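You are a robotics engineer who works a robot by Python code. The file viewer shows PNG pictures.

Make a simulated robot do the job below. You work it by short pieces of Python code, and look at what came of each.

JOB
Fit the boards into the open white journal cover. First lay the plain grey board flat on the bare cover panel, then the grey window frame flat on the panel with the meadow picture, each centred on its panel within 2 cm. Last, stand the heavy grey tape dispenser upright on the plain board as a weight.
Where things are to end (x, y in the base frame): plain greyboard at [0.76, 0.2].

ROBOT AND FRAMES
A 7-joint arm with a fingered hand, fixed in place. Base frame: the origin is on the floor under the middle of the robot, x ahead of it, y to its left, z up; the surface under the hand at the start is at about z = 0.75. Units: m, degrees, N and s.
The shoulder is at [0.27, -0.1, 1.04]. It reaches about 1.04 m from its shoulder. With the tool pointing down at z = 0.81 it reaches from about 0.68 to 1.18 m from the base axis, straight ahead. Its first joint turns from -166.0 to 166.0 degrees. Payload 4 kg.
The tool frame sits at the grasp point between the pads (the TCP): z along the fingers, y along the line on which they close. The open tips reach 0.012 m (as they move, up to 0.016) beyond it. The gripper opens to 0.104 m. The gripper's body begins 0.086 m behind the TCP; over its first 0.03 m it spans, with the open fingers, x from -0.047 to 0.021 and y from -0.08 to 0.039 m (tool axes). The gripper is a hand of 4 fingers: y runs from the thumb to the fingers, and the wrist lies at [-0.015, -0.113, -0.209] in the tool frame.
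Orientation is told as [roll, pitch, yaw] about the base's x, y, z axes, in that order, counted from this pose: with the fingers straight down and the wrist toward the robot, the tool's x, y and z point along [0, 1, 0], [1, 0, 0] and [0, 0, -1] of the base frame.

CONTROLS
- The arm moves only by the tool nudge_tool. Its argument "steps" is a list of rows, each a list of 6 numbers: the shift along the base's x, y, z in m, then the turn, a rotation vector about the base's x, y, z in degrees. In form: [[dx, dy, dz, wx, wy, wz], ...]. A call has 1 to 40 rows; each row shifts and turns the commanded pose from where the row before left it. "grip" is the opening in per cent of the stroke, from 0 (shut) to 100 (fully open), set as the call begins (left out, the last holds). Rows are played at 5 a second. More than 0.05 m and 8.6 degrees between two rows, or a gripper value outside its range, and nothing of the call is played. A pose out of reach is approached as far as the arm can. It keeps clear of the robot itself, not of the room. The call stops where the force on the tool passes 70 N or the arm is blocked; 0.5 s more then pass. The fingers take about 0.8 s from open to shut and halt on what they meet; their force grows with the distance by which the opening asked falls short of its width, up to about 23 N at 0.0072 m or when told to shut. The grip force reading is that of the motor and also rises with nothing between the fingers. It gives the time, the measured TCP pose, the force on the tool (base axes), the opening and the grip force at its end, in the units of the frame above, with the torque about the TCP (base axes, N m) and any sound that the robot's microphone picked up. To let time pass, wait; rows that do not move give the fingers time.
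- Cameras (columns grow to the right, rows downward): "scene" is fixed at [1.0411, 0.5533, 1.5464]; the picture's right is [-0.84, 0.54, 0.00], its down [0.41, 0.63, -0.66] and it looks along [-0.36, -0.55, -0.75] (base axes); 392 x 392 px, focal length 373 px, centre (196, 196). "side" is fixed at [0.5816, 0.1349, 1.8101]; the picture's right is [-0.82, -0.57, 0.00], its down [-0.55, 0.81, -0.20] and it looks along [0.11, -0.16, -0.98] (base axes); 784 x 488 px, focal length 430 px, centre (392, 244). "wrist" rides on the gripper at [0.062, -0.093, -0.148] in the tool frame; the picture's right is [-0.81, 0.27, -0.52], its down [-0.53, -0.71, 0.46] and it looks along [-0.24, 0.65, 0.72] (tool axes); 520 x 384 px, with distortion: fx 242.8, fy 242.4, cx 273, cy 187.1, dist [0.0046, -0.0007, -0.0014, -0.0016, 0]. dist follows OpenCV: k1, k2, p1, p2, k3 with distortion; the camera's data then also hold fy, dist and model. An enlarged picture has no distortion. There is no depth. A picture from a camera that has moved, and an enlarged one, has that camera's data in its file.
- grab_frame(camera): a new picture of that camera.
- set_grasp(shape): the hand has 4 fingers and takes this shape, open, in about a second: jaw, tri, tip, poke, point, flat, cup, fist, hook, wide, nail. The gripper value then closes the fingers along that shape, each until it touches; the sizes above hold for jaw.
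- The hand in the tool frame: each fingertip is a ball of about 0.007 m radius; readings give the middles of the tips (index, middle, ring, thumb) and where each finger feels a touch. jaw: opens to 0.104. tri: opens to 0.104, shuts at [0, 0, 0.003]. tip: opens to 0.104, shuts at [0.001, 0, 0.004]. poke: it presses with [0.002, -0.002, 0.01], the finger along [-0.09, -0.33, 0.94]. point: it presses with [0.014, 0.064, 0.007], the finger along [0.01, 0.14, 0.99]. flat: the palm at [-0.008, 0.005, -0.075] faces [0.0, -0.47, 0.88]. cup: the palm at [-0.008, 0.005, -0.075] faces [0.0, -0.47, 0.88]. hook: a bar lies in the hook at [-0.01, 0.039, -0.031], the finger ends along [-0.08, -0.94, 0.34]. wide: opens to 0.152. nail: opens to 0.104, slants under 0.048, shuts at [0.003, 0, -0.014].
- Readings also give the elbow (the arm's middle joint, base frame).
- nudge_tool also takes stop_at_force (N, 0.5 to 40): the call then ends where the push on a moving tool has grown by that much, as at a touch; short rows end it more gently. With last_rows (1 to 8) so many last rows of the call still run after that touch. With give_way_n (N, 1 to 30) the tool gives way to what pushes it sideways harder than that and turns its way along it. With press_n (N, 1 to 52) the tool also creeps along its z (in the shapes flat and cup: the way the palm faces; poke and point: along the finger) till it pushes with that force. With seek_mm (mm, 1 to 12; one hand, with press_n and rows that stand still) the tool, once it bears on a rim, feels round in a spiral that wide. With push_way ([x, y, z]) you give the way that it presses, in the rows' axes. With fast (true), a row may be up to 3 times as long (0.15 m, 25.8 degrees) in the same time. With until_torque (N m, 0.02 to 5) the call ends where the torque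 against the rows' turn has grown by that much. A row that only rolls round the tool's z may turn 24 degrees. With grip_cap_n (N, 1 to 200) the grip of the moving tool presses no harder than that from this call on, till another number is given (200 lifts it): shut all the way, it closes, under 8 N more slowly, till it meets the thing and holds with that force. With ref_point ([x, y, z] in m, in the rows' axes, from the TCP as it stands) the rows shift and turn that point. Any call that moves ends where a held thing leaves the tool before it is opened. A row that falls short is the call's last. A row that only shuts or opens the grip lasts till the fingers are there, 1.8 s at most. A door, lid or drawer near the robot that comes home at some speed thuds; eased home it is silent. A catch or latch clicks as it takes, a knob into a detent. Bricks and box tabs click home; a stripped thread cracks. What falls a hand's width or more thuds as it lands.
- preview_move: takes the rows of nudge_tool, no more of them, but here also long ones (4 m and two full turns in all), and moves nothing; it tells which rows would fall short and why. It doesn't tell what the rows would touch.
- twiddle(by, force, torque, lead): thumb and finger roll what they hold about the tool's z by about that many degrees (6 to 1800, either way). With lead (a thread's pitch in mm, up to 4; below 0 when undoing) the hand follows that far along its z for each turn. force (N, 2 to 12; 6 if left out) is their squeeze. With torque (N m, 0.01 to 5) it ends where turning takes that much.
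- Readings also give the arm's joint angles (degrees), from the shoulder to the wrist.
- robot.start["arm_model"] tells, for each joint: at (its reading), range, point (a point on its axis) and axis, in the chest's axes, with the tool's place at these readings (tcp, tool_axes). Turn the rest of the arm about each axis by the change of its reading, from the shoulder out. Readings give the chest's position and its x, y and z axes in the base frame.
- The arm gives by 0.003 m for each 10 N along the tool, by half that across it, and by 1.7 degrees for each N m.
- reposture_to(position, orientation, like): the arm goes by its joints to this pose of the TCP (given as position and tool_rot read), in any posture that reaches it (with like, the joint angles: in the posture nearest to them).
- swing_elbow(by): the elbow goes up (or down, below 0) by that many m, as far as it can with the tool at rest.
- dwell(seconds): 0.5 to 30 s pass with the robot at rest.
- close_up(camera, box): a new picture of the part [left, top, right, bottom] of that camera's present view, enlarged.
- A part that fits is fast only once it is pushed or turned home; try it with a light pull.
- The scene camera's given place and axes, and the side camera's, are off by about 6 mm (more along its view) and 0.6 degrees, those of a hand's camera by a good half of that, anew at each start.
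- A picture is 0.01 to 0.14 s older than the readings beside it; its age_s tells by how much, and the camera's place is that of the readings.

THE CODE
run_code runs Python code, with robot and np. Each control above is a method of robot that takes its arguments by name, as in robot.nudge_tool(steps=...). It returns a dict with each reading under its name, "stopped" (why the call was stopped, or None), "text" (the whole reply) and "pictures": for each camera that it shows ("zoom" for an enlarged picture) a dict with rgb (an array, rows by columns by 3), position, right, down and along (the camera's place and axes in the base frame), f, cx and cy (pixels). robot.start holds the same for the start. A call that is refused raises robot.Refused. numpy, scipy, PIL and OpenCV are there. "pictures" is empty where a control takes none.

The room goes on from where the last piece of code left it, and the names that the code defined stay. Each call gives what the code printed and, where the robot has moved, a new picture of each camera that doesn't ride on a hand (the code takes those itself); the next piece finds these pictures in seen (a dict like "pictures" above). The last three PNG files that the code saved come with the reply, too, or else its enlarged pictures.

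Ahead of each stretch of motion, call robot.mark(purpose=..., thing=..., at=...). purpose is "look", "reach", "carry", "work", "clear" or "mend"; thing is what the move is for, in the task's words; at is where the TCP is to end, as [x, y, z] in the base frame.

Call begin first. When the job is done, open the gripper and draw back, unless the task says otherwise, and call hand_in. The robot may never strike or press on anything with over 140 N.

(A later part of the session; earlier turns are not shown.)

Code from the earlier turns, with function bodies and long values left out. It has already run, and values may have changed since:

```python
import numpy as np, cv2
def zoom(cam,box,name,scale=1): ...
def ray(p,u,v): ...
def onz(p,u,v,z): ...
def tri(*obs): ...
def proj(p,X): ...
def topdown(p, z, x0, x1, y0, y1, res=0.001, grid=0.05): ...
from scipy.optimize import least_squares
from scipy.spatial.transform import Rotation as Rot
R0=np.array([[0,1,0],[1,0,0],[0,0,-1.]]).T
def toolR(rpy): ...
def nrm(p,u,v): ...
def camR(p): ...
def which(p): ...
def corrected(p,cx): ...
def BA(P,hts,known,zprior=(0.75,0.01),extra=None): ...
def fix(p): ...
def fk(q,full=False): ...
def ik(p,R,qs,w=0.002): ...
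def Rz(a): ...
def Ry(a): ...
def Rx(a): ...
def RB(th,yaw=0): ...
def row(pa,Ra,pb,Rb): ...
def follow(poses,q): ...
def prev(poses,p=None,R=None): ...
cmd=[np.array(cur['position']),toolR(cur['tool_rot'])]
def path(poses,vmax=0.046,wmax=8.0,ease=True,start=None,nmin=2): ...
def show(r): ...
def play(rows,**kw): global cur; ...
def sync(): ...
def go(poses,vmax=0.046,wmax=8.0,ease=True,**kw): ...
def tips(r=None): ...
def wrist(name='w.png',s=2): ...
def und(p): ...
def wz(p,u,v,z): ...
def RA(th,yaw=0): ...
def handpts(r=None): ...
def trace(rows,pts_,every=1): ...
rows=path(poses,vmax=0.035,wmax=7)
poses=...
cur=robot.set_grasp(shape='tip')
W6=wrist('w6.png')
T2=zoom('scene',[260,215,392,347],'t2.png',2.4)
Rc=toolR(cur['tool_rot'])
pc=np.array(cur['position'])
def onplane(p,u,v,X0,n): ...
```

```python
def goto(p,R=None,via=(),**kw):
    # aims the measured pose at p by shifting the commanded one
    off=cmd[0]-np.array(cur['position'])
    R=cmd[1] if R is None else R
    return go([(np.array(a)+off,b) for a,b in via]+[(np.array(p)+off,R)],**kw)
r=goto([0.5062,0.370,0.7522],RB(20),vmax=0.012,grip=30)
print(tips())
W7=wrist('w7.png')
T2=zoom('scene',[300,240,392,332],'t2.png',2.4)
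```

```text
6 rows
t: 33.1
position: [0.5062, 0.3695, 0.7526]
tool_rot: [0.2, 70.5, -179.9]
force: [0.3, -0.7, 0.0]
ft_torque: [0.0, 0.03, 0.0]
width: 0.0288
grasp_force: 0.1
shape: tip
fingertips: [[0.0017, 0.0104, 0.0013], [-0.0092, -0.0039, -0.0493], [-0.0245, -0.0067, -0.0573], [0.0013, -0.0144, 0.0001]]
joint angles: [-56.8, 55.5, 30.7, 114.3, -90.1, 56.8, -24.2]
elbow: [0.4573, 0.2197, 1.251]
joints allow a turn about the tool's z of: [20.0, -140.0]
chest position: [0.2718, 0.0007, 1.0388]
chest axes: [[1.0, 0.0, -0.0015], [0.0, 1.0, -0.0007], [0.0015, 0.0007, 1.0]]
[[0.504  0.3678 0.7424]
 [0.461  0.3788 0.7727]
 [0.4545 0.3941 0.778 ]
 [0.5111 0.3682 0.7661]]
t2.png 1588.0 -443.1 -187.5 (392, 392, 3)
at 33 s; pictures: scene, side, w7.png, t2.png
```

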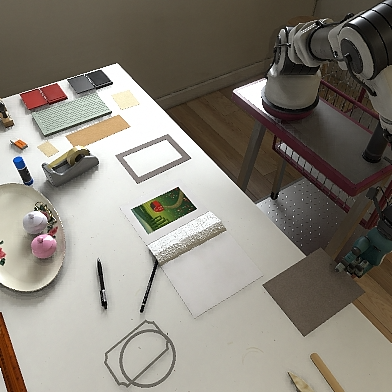

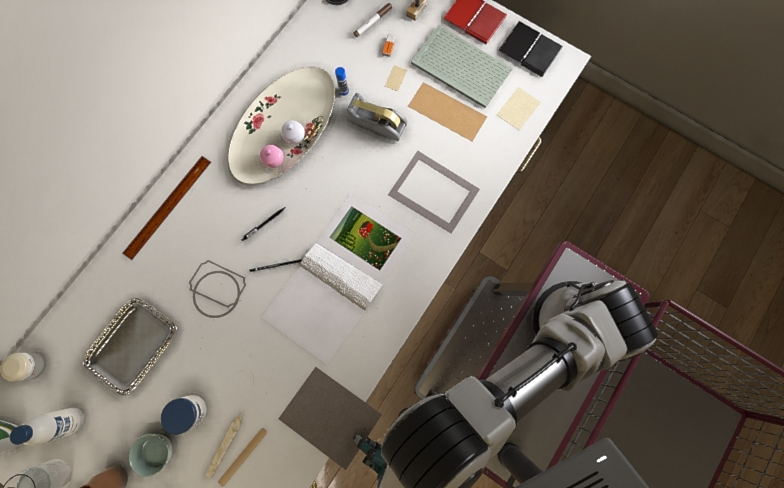

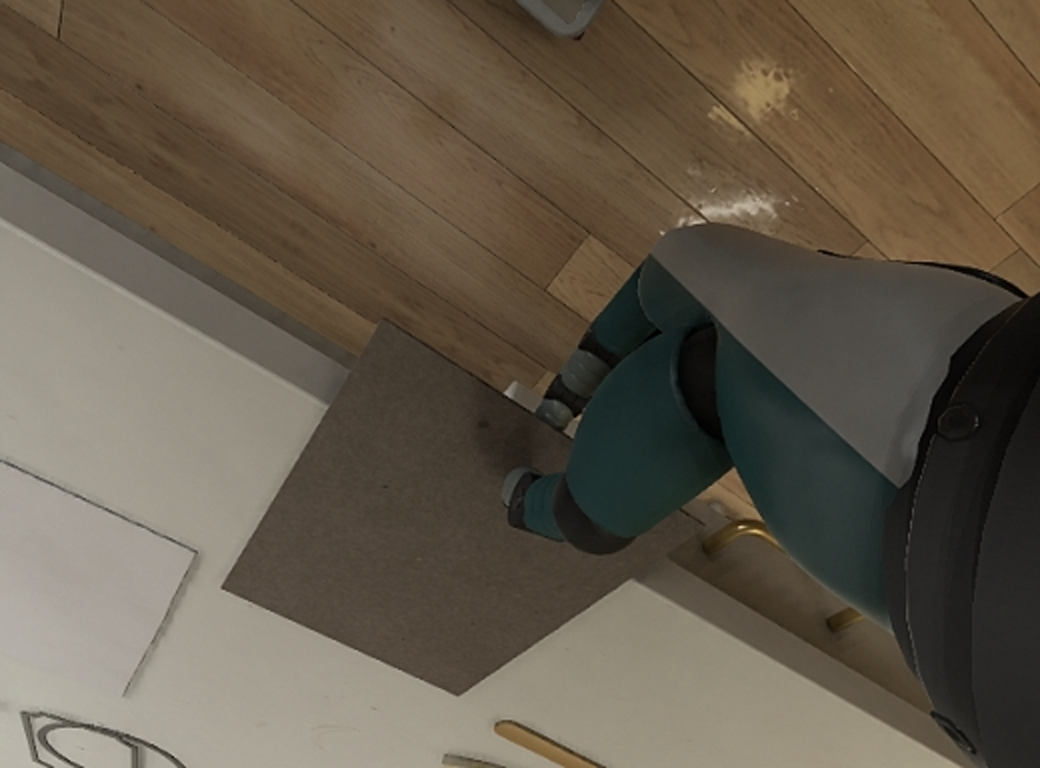

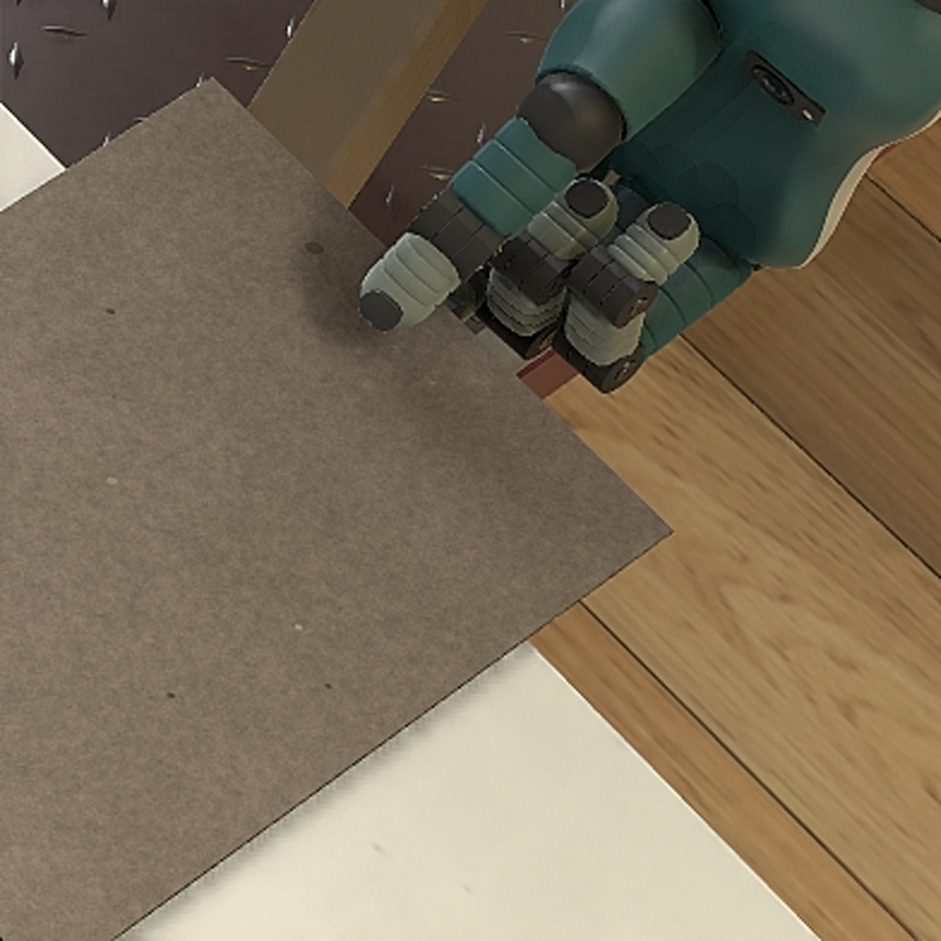

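```python
r=play([[0,0,-0.001,0,0,0],[0,0,0,0,0,0],[0,0,0,0,0,0],[0,0,0,0,0,0]],grip=0)
print(tips())
W8=wrist('w8.png')
T2=zoom('scene',[255,235,392,372],'t2.png',2.4)
```

```text
t: 34.4
position: [0.5047, 0.3701, 0.7492]
tool_rot: [0.2, 70.5, -179.9]
force: [0.4, -0.2, 0.9]
mean force: [0.31, -0.11, 0.16]
ft_torque: [0.02, -0.06, -0.02]
width: 0.0
grasp_force: 20.2
shape: tip
fingertips: [[0.0016, 0.0067, 0.0058], [-0.0094, -0.0035, -0.0475], [-0.0248, -0.0077, -0.0556], [0.0001, -0.009, 0.0028]]
touch: [[0.0024, 0.0058, -0.0131], -, -, [-0.0002, -0.0033, 0.0044]]
joint angles: [-56.8, 55.6, 30.6, 114.3, -90.2, 56.8, -24.0]
elbow: [0.456, 0.2198, 1.2515]
joints allow a turn about the tool's z of: [20.0, -140.0]
chest position: [0.2718, 0.0007, 1.0388]
chest axes: [[1.0, 0.0, -0.0015], [0.0, 1.0, -0.0007], [0.0015, 0.0007, 1.0]]
[[0.5079 0.3685 0.741 ]
 [0.4611 0.3796 0.7683]
 [0.4549 0.395  0.775 ]
 [0.5103 0.37   0.7567]]
t2.png 1066.4 -168.8 -111.6 (392, 392, 3)
at 34 s; pictures: scene, side, w8.png, t2.png
```

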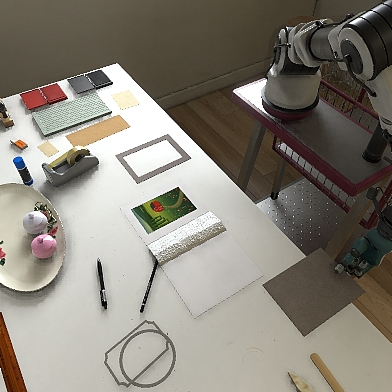

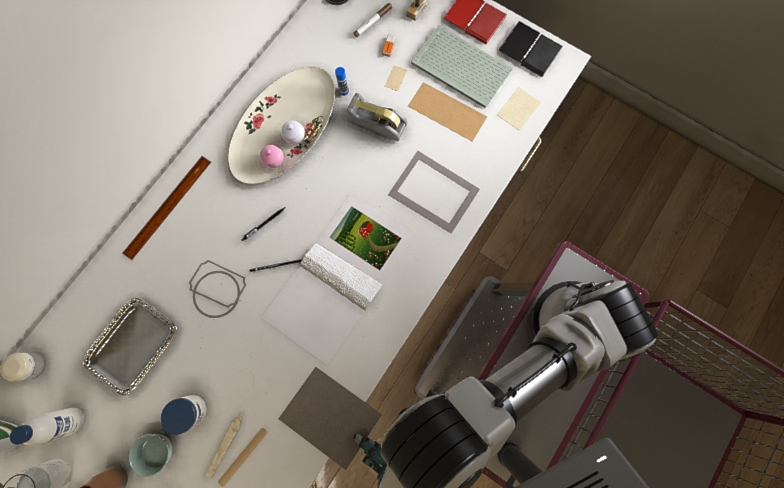

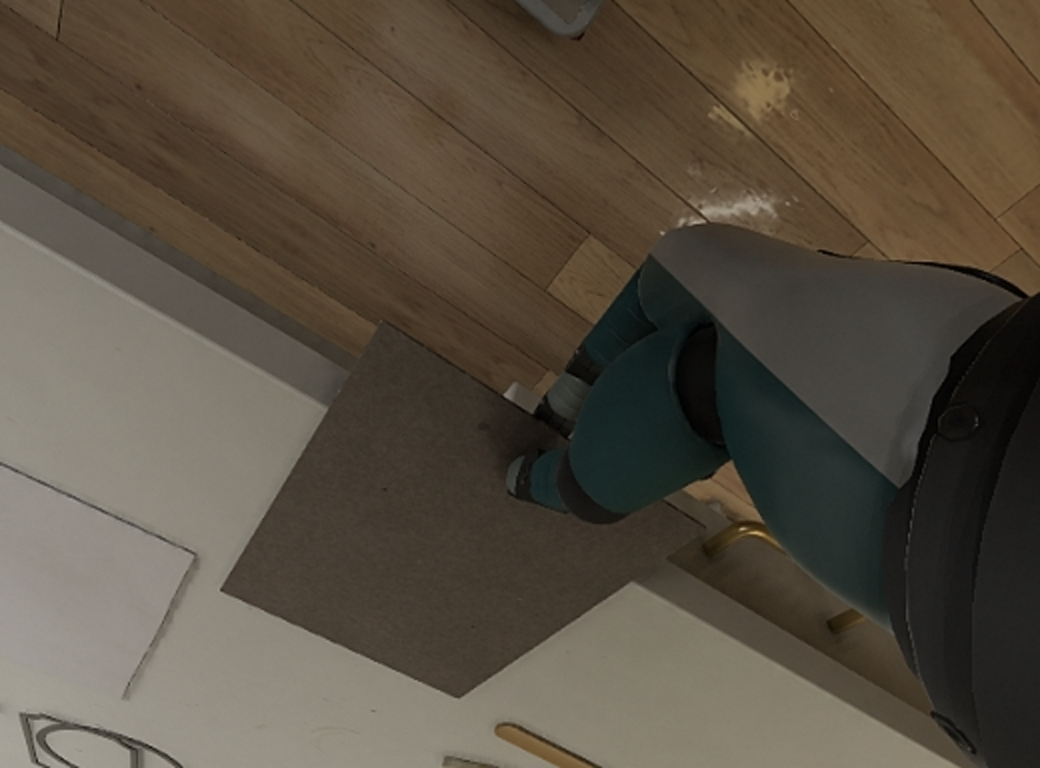

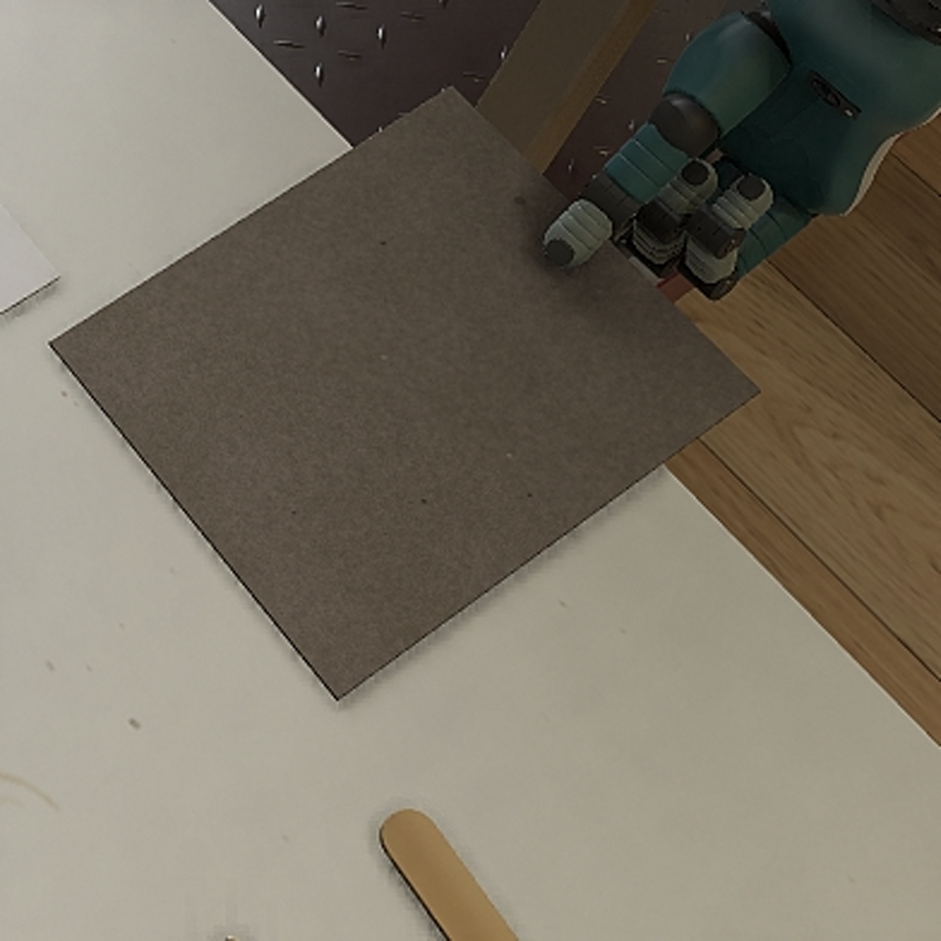

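```python
robot.mark(purpose='carry',thing='plain grey board',at=[0.68,0.2,0.77])
r=go([(cmd[0]+[0.008,0,0.08],cmd[1])],vmax=0.014)
print(tips())
W9=wrist('w9.png')
T2=zoom('scene',[255,215,392,352],'t2.png',2.4)
A2=zoom('side',[260,350,440,488],'a2.png',1.5)
```

```text
8 rows
t: 36.6
position: [0.5134, 0.3709, 0.8299]
tool_rot: [1.0, 70.8, -179.2]
force: [-0.9, 0.4, 1.2]
ft_torque: [0.0, 0.02, -0.01]
width: 0.0003
grasp_force: 22.6
shape: tip
fingertips: [[0.0012, 0.0053, 0.0027], [-0.0095, -0.004, -0.0587], [-0.0252, -0.0039, -0.0655], [-0.001, -0.005, 0.0021]]
touch: [[0.0012, 0.0016, 0.0034], -, -, [-0.0008, -0.0017, 0.0011]]
joint angles: [-53.2, 46.6, 34.9, 115.9, -82.4, 58.4, -33.0]
elbow: [0.4512, 0.1786, 1.3103]
joints allow a turn about the tool's z of: [60.0, -150.0]
chest position: [0.2717, 0.0006, 1.0388]
chest axes: [[1.0, 0.0, -0.0015], [0.0, 1.0, -0.0006], [0.0015, 0.0006, 1.0]]
[[0.5142 0.3697 0.824 ]
 [0.4593 0.3807 0.8529]
 [0.4529 0.3964 0.855 ]
 [0.517  0.3719 0.8339]]
t2.png 1066.4 -168.8 -54.4 (392, 392, 3)
a2.png 1521.3 540.5 -374.8 (488, 784, 3)
at 37 s; pictures: scene, side, w9.png, t2.png, a2.png
```

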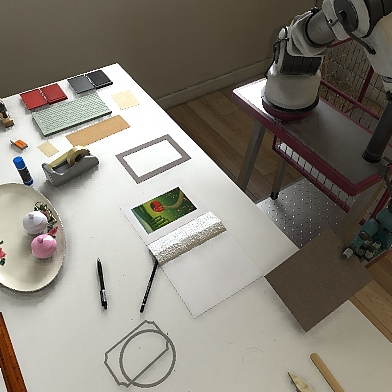

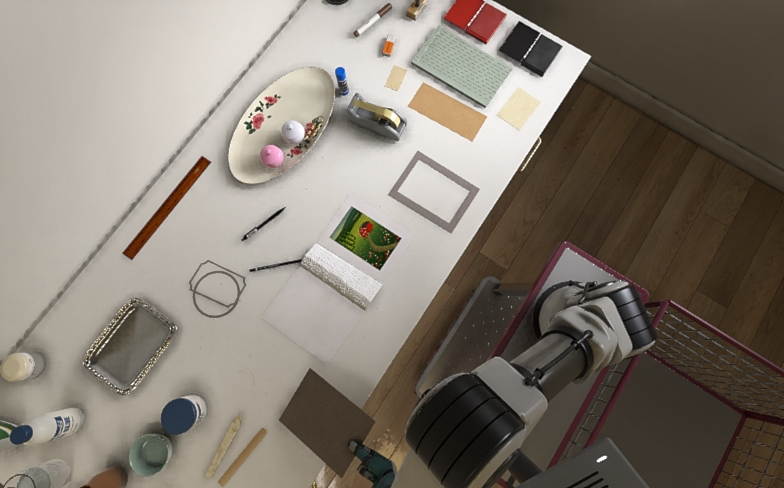

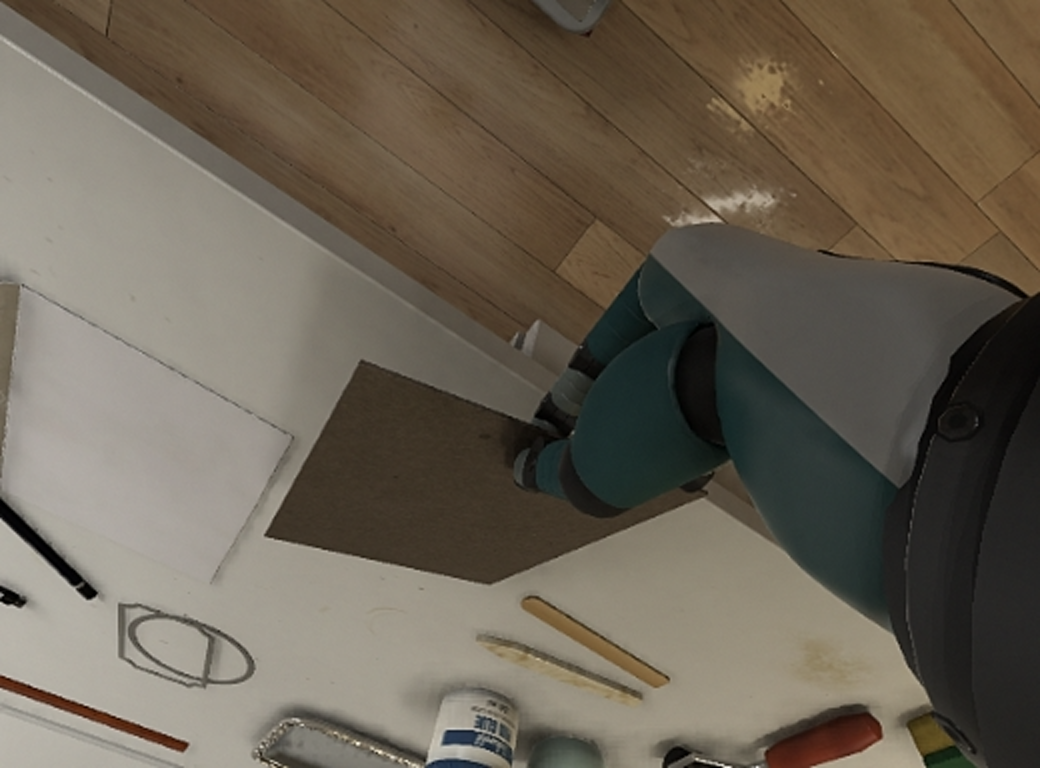

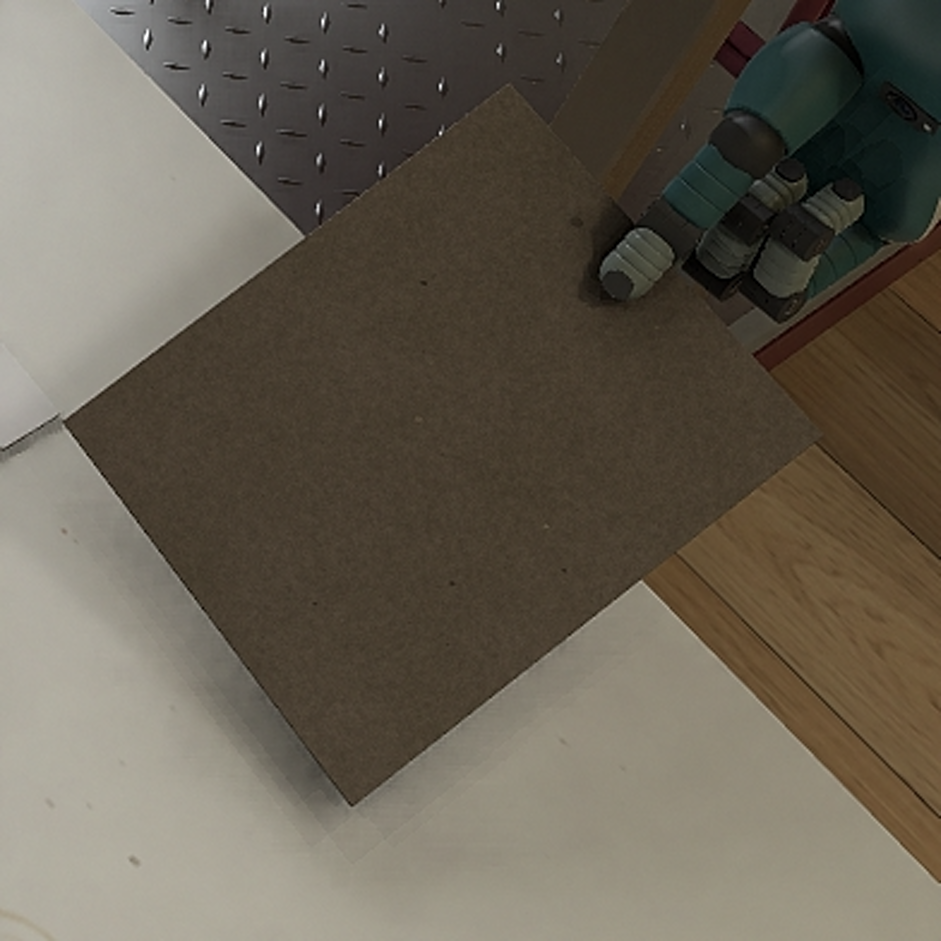

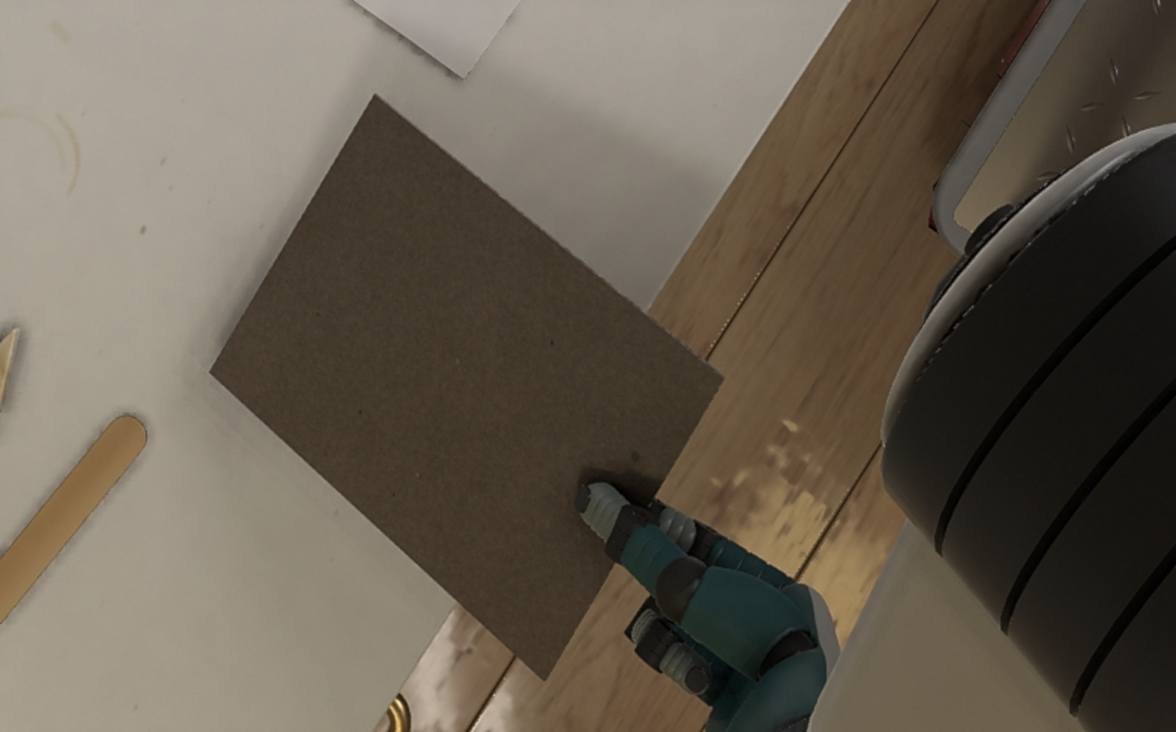

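```python
def fitrect(obs,L,Wd,x0):
    loc=dict(NR=[-L/2,-Wd/2,0],NL=[-L/2,Wd/2,0],FR=[L/2,-Wd/2,0],FL=[L/2,Wd/2,0])
    def res(x):
        R=Rot.from_euler('xyz',x[3:],degrees=True).as_matrix();r=[]
        for k,p,u,v in obs:
            q=fix(p);d=camR(q).T@(x[:3]+R@loc[k]-q['position']);r+=list((d[:2]/d[2]-nrm(p,u,v))*d[2]*1000)
        return r
    s=least_squares(res,x0,x_scale=[.001]*3+[.3]*3);x=s.x;R=Rot.from_euler('xyz',x[3:],degrees=True).as_matrix()
    C={k:x[:3]+R@v for k,v in loc.items()}
    print('centre',x[:3],'rpy',np.round(x[3:],1),'rms mm',np.sqrt(np.mean(s.fun**2)).round(2))
    for k in C: print(k,C[k])
    return x[:3],R,C
def ob(p,s,**kw): return [(k,p,u/s,v/s) for k,(u,v) in kw.items()]
bc,bR,bC=fitrect(ob(W9,2,NR=(361,360),FR=(265,536),FL=(491,583),NL=(708,495))+ob(T2,2.4,NR=(512,84),FR=(63,421),FL=(352,805),NL=(822,436))+ob(A2,1.5,NR=(724,379),FR=(375,94),FL=(209,372),NL=(545,680)),0.192,0.144,np.array([0.59,0.37,0.8,0,20,0]))
print('tips in board frame',(tips()-bc)@bR)
```

```text
centre [0.5931 0.3689 0.809 ] rpy [-14.   15.4  -0.9] rms mm 0.83
NR [0.5041 0.3005 0.8512]
NL [0.4971 0.4403 0.8176]
FR [0.6892 0.2976 0.8003]
FL [0.6822 0.4374 0.7668]
tips in board frame [[-0.0801  0.0011 -0.0063]
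 [-0.1409  0.0077  0.009 ]
 [-0.1478  0.0228  0.013 ]
 [-0.08    0.0008  0.0042]]
at 37 s; pictures: none, as the robot has not moved
```

```python
Rc=toolR(cur['tool_rot']);pc=np.array(cur['position'])
Rbt=Rz(-0.7)@Ry(15.4);dR=Rbt@bR.T
far=np.array([0.857,0.2012,0.7535+0.010])
bct=far-Rbt@[0.096,0,0]
pt=bct+dR@(pc-bc);print(pt)
half=Rot.from_rotvec(Rot.from_matrix(dR).as_rotvec()*0.6).as_matrix()
r=goto(pt,dR@cmd[1],via=[([0.60,0.30,0.843],half@cmd[1])],vmax=0.02,wmax=3)
print(tips())
W10=wrist('w10.png')
T2=zoom('scene',[150,205,290,345],'t2.png',2.4)
A2=zoom('side',[240,250,420,390],'a2.png',1.5)
```

```text
[0.6848 0.2042 0.8102]
15 rows
t: 40.4
position: [0.685, 0.2024, 0.81]
tool_rot: [-35.0, 66.7, 143.7]
force: [0.2, 0.2, -0.3]
ft_torque: [-0.01, 0.03, -0.03]
width: 0.0002
grasp_force: 23.1
shape: tip
fingertips: [[0.0012, 0.0053, 0.0027], [-0.0095, -0.004, -0.0587], [-0.0252, -0.0039, -0.0655], [0.0001, -0.005, 0.0018]]
touch: [[0.001, 0.0004, 0.003], -, -, [0.0017, -0.0007, 0.0024]]
joint angles: [-25.2, 40.8, 26.9, 134.5, -127.4, 41.6, -6.2]
elbow: [0.5381, 0.0477, 1.3371]
joints allow a turn about the tool's z of: [40.0, -220.0]
chest position: [0.2721, -0.0006, 1.0391]
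chest axes: [[1.0, -0.0001, -0.0017], [0.0001, 1.0, 0.0], [0.0017, 0.0, 1.0]]
[[0.6858 0.2025 0.804 ]
 [0.6313 0.2097 0.8348]
 [0.6258 0.2249 0.8405]
 [0.6883 0.2012 0.814 ]]
t2.png 1043.5 128.8 -25.2 (392, 392, 3)
a2.png 1499.6 608.1 -20.9 (488, 784, 3)
at 40 s; pictures: scene, side, w10.png, t2.png, a2.png
```

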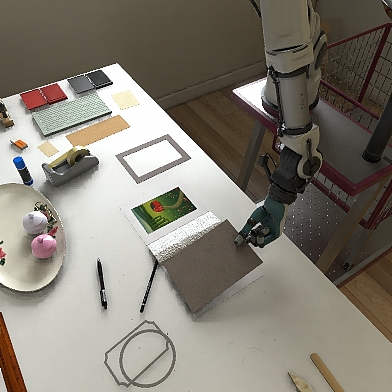

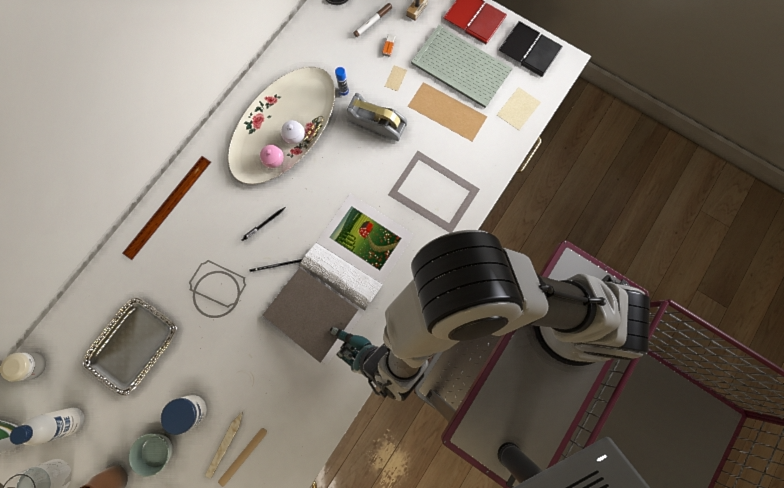

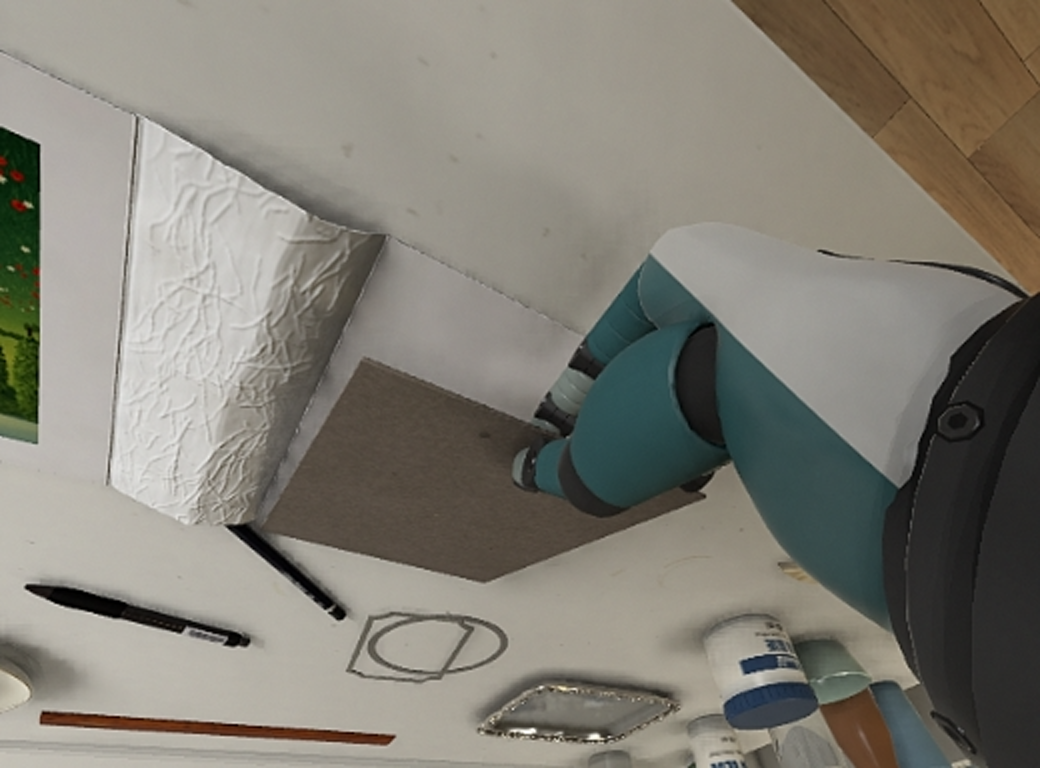

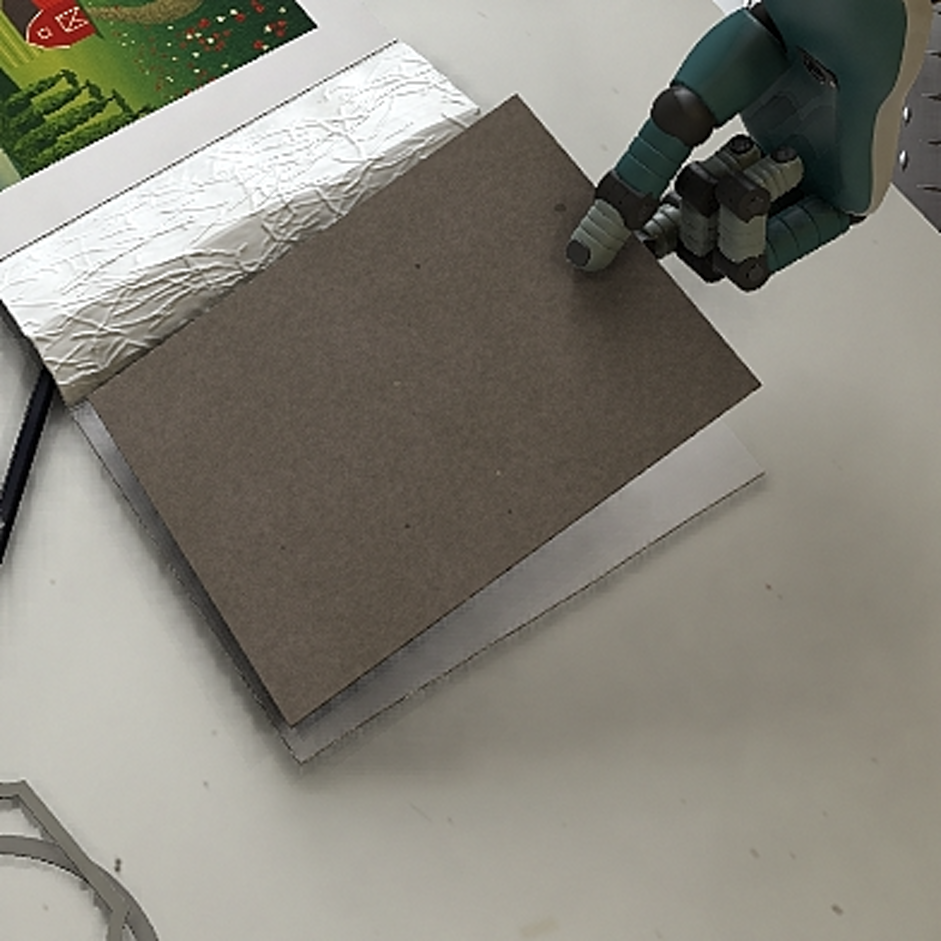

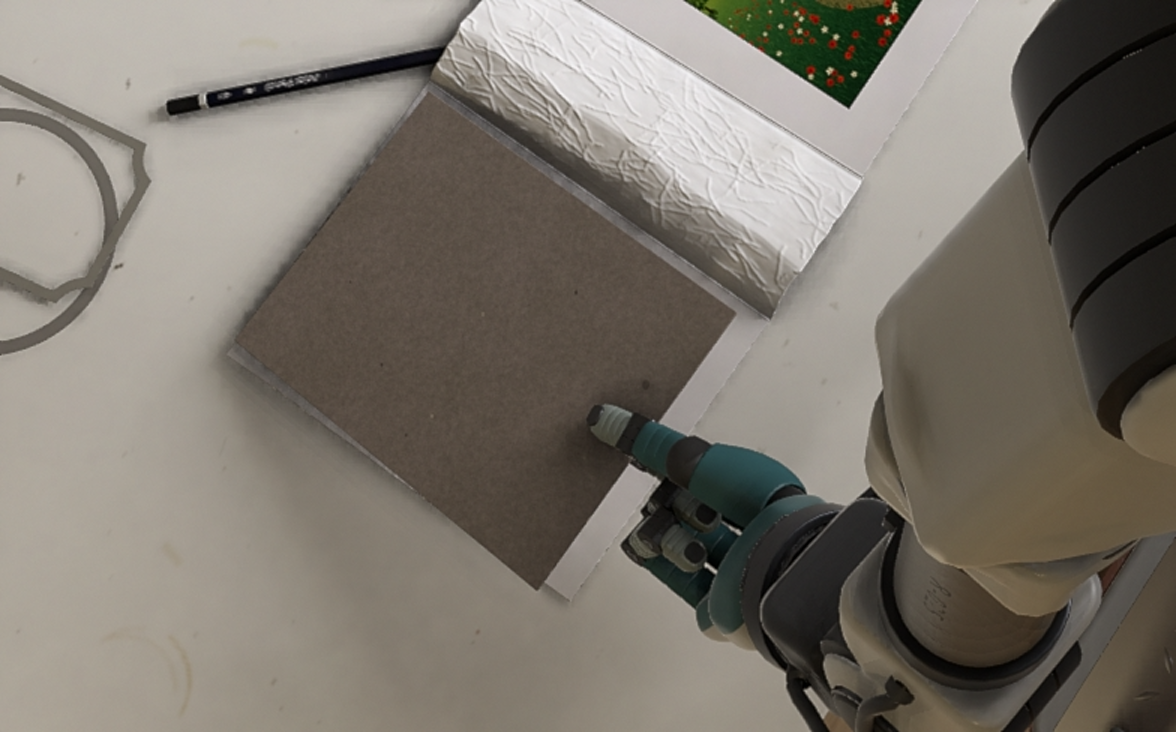

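```python
bc,bR,bC=fitrect(ob(W10,2,NR=(363,357),FR=(263,529),FL=(485,581),NL=(707,495))+ob(T2,2.4,NR=(517,93),FR=(86,400),FL=(292,727),NL=(762,384))+ob(A2,1.5,NR=(736,314),FR=(428,90),FL=(235,343),NL=(540,590)),0.192,0.144,np.array([0.76,0.2,0.79,0,15,0]))
print('cover',wz(T2,302/2.4,763/2.4,0.752),wz(T2,764/2.4,474/2.4,0.752),wz(T2,68/2.4,406/2.4,0.752),wz(W10,387/2,235/2,0.752),wz(A2,772/1.5,319/1.5,0.752))
Rc=toolR(cur['tool_rot']);pc=np.array(cur['position']);print(Rc)
pin=(tips()[0]+tips()[3])/2;pin_t=Rc.T@(pin-pc);print('pinch',pin,(pin-bc)@bR)
```

```text
centre [0.7647 0.2003 0.7884] rpy [ 0.4 16.  -1.2] rms mm 0.62
NR [0.6707 0.1303 0.8144]
NL [0.6741 0.2743 0.8153]
FR [0.8552 0.1263 0.7615]
FL [0.8586 0.2702 0.7625]
cover [0.8608 0.2782 0.752 ] [0.665 0.279 0.752] [0.8594 0.12   0.752 ] [0.6618 0.1235 0.752 ] [0.6616 0.1238 0.752 ]
[[-0.0604 -0.3188  0.9459]
 [-0.972   0.2342  0.0169]
 [-0.2269 -0.9184 -0.324 ]]
pinch [0.687  0.2018 0.809 ] [-0.0803 -0.0001 -0.0016]
at 40 s; pictures: none, as the robot has not moved
```

```python
def tcp_for(X,R,loc): return np.array(X)-R@np.array(loc)
R1=Ry(10)@cmd[1]
r=goto(tcp_for([0.6848,0.2025,0.782],R1,pin_t),R1,via=[(tcp_for([0.6878,0.2025,0.800],Ry(1)@cmd[1],pin_t),Ry(1)@cmd[1])],vmax=0.005,wmax=2)
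print(tips())
W11=wrist('w11.png')
T2=zoom('scene',[150,205,290,345],'t2.png',2.4)
```

```text
9 rows
t: 42.6
position: [0.6829, 0.2034, 0.7845]
tool_rot: [-23.8, 57.9, 153.6]
force: [-0.3, -0.6, 0.0]
ft_torque: [0.0, -0.1, -0.03]
width: 0.0002
grasp_force: 23.1
shape: tip
fingertips: [[0.001, 0.0058, 0.0032], [-0.0092, -0.0021, -0.0576], [-0.0252, -0.0039, -0.0655], [-0.0008, -0.0041, 0.0021]]
touch: [[0.001, 0.0022, 0.0018], -, -, [0.0007, 0.0, 0.0026]]
joint angles: [-23.7, 41.4, 25.3, 130.8, -121.0, 29.1, -13.3]
elbow: [0.5444, 0.0376, 1.3315]
joints allow a turn about the tool's z of: [50.0, -230.0]
chest position: [0.2721, -0.0006, 1.0391]
chest axes: [[1.0, 0.0, -0.0017], [0.0, 1.0, 0.0], [0.0017, 0.0, 1.0]]
[[0.6828 0.2039 0.7778]
 [0.6345 0.2109 0.8163]
 [0.6301 0.2259 0.8251]
 [0.6868 0.2032 0.7871]]
t2.png 1043.5 128.8 -25.2 (392, 392, 3)
at 43 s; pictures: scene, side, w11.png, t2.png
```

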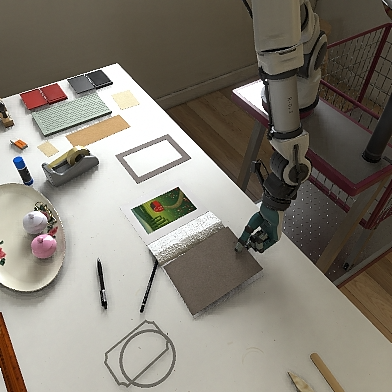

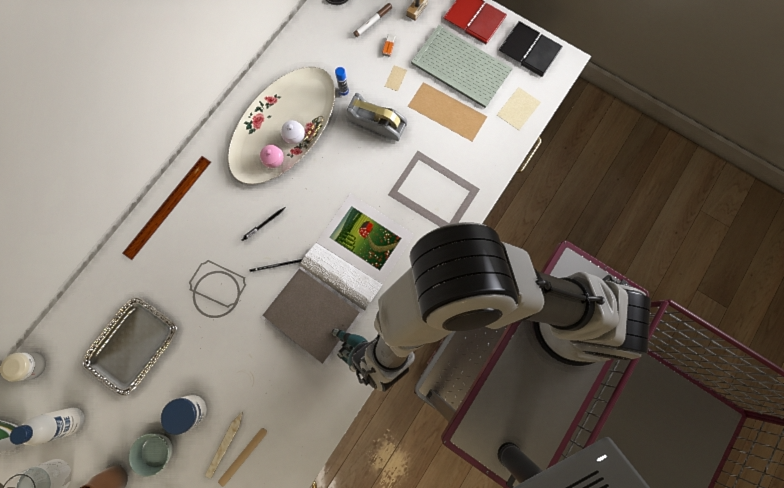

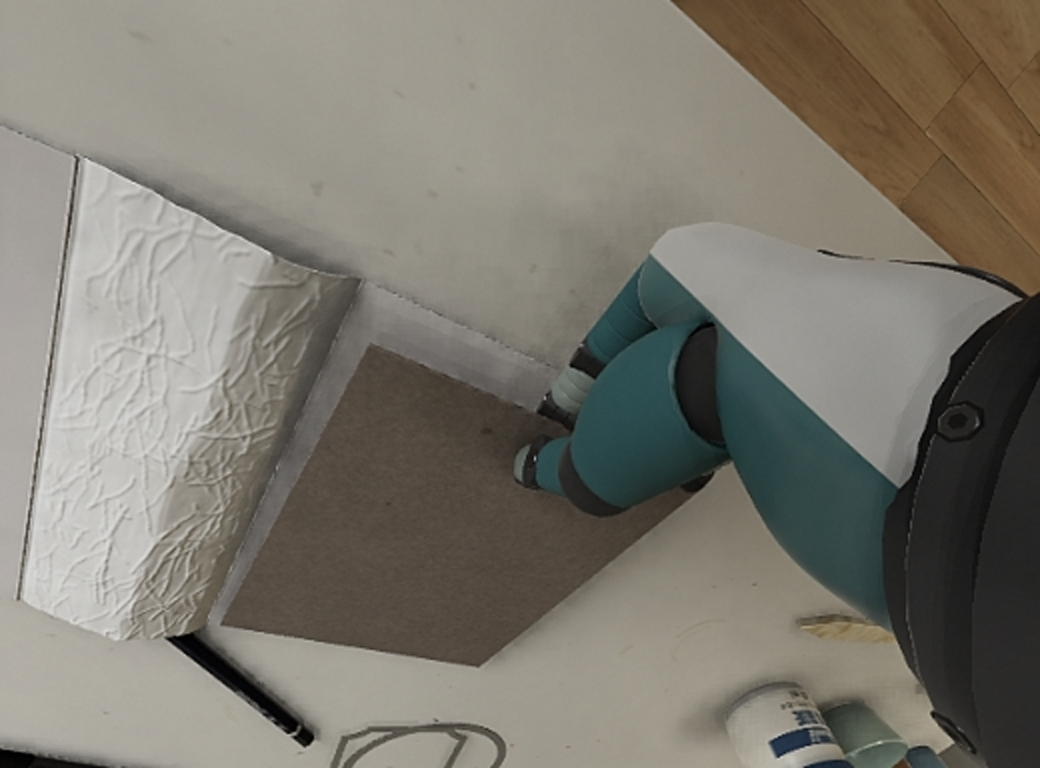

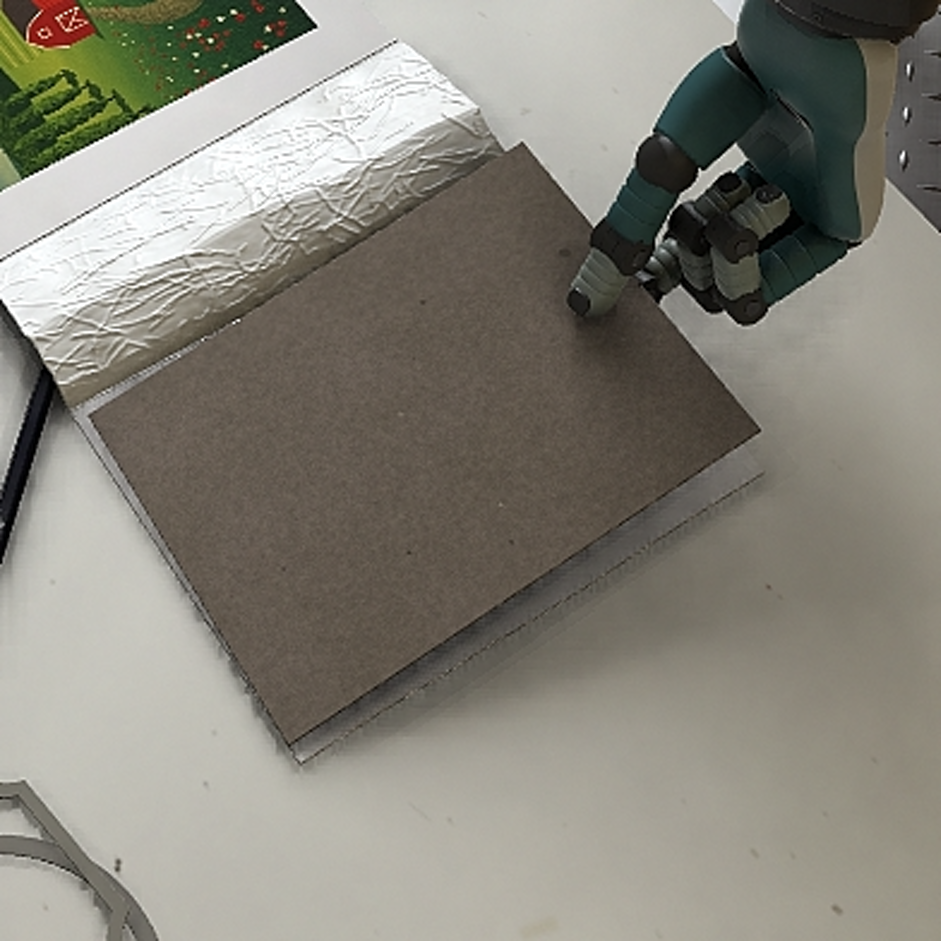

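```python
R2=Ry(16)@cmd[1]
r=goto(tcp_for([0.678,0.204,0.768],R2,[0.001,0.017,0.002]),R2,vmax=0.005,wmax=3,grip=33)
print(tips())
W12=wrist('w12.png')
T2=zoom('scene',[150,205,290,345],'t2.png',2.4)
A2=zoom('side',[240,250,420,390],'a2.png',1.5)
```

```text
8 rows
t: 44.7
position: [0.6878, 0.2022, 0.7816]
tool_rot: [-14.3, 43.5, 160.7]
force: [-0.2, 0.9, 0.1]
ft_torque: [-0.01, 0.0, 0.02]
width: 0.0378
grasp_force: 0.1
shape: tip
fingertips: [[-0.0002, 0.0243, 0.0036], [-0.0095, -0.0037, -0.0478], [-0.0247, -0.0075, -0.0565], [-0.0002, -0.0253, 0.0023]]
joint angles: [-18.7, 40.3, 25.1, 123.4, -67.7, 15.3, -68.1]
elbow: [0.5495, 0.0129, 1.338]
joints allow a turn about the tool's z of: [10.0, -220.0]
chest position: [0.2721, -0.0006, 1.039]
chest axes: [[1.0, 0.0001, -0.0018], [-0.0001, 1.0, 0.0001], [0.0018, -0.0001, 1.0]]
[[0.6738 0.2083 0.7624]
 [0.6579 0.2099 0.8194]
 [0.6567 0.2237 0.8309]
 [0.7068 0.1964 0.7974]]
t2.png 1043.5 128.8 -25.2 (392, 392, 3)
a2.png 1499.6 608.1 -20.9 (488, 784, 3)
at 45 s; pictures: scene, side, w12.png, t2.png, a2.png
```

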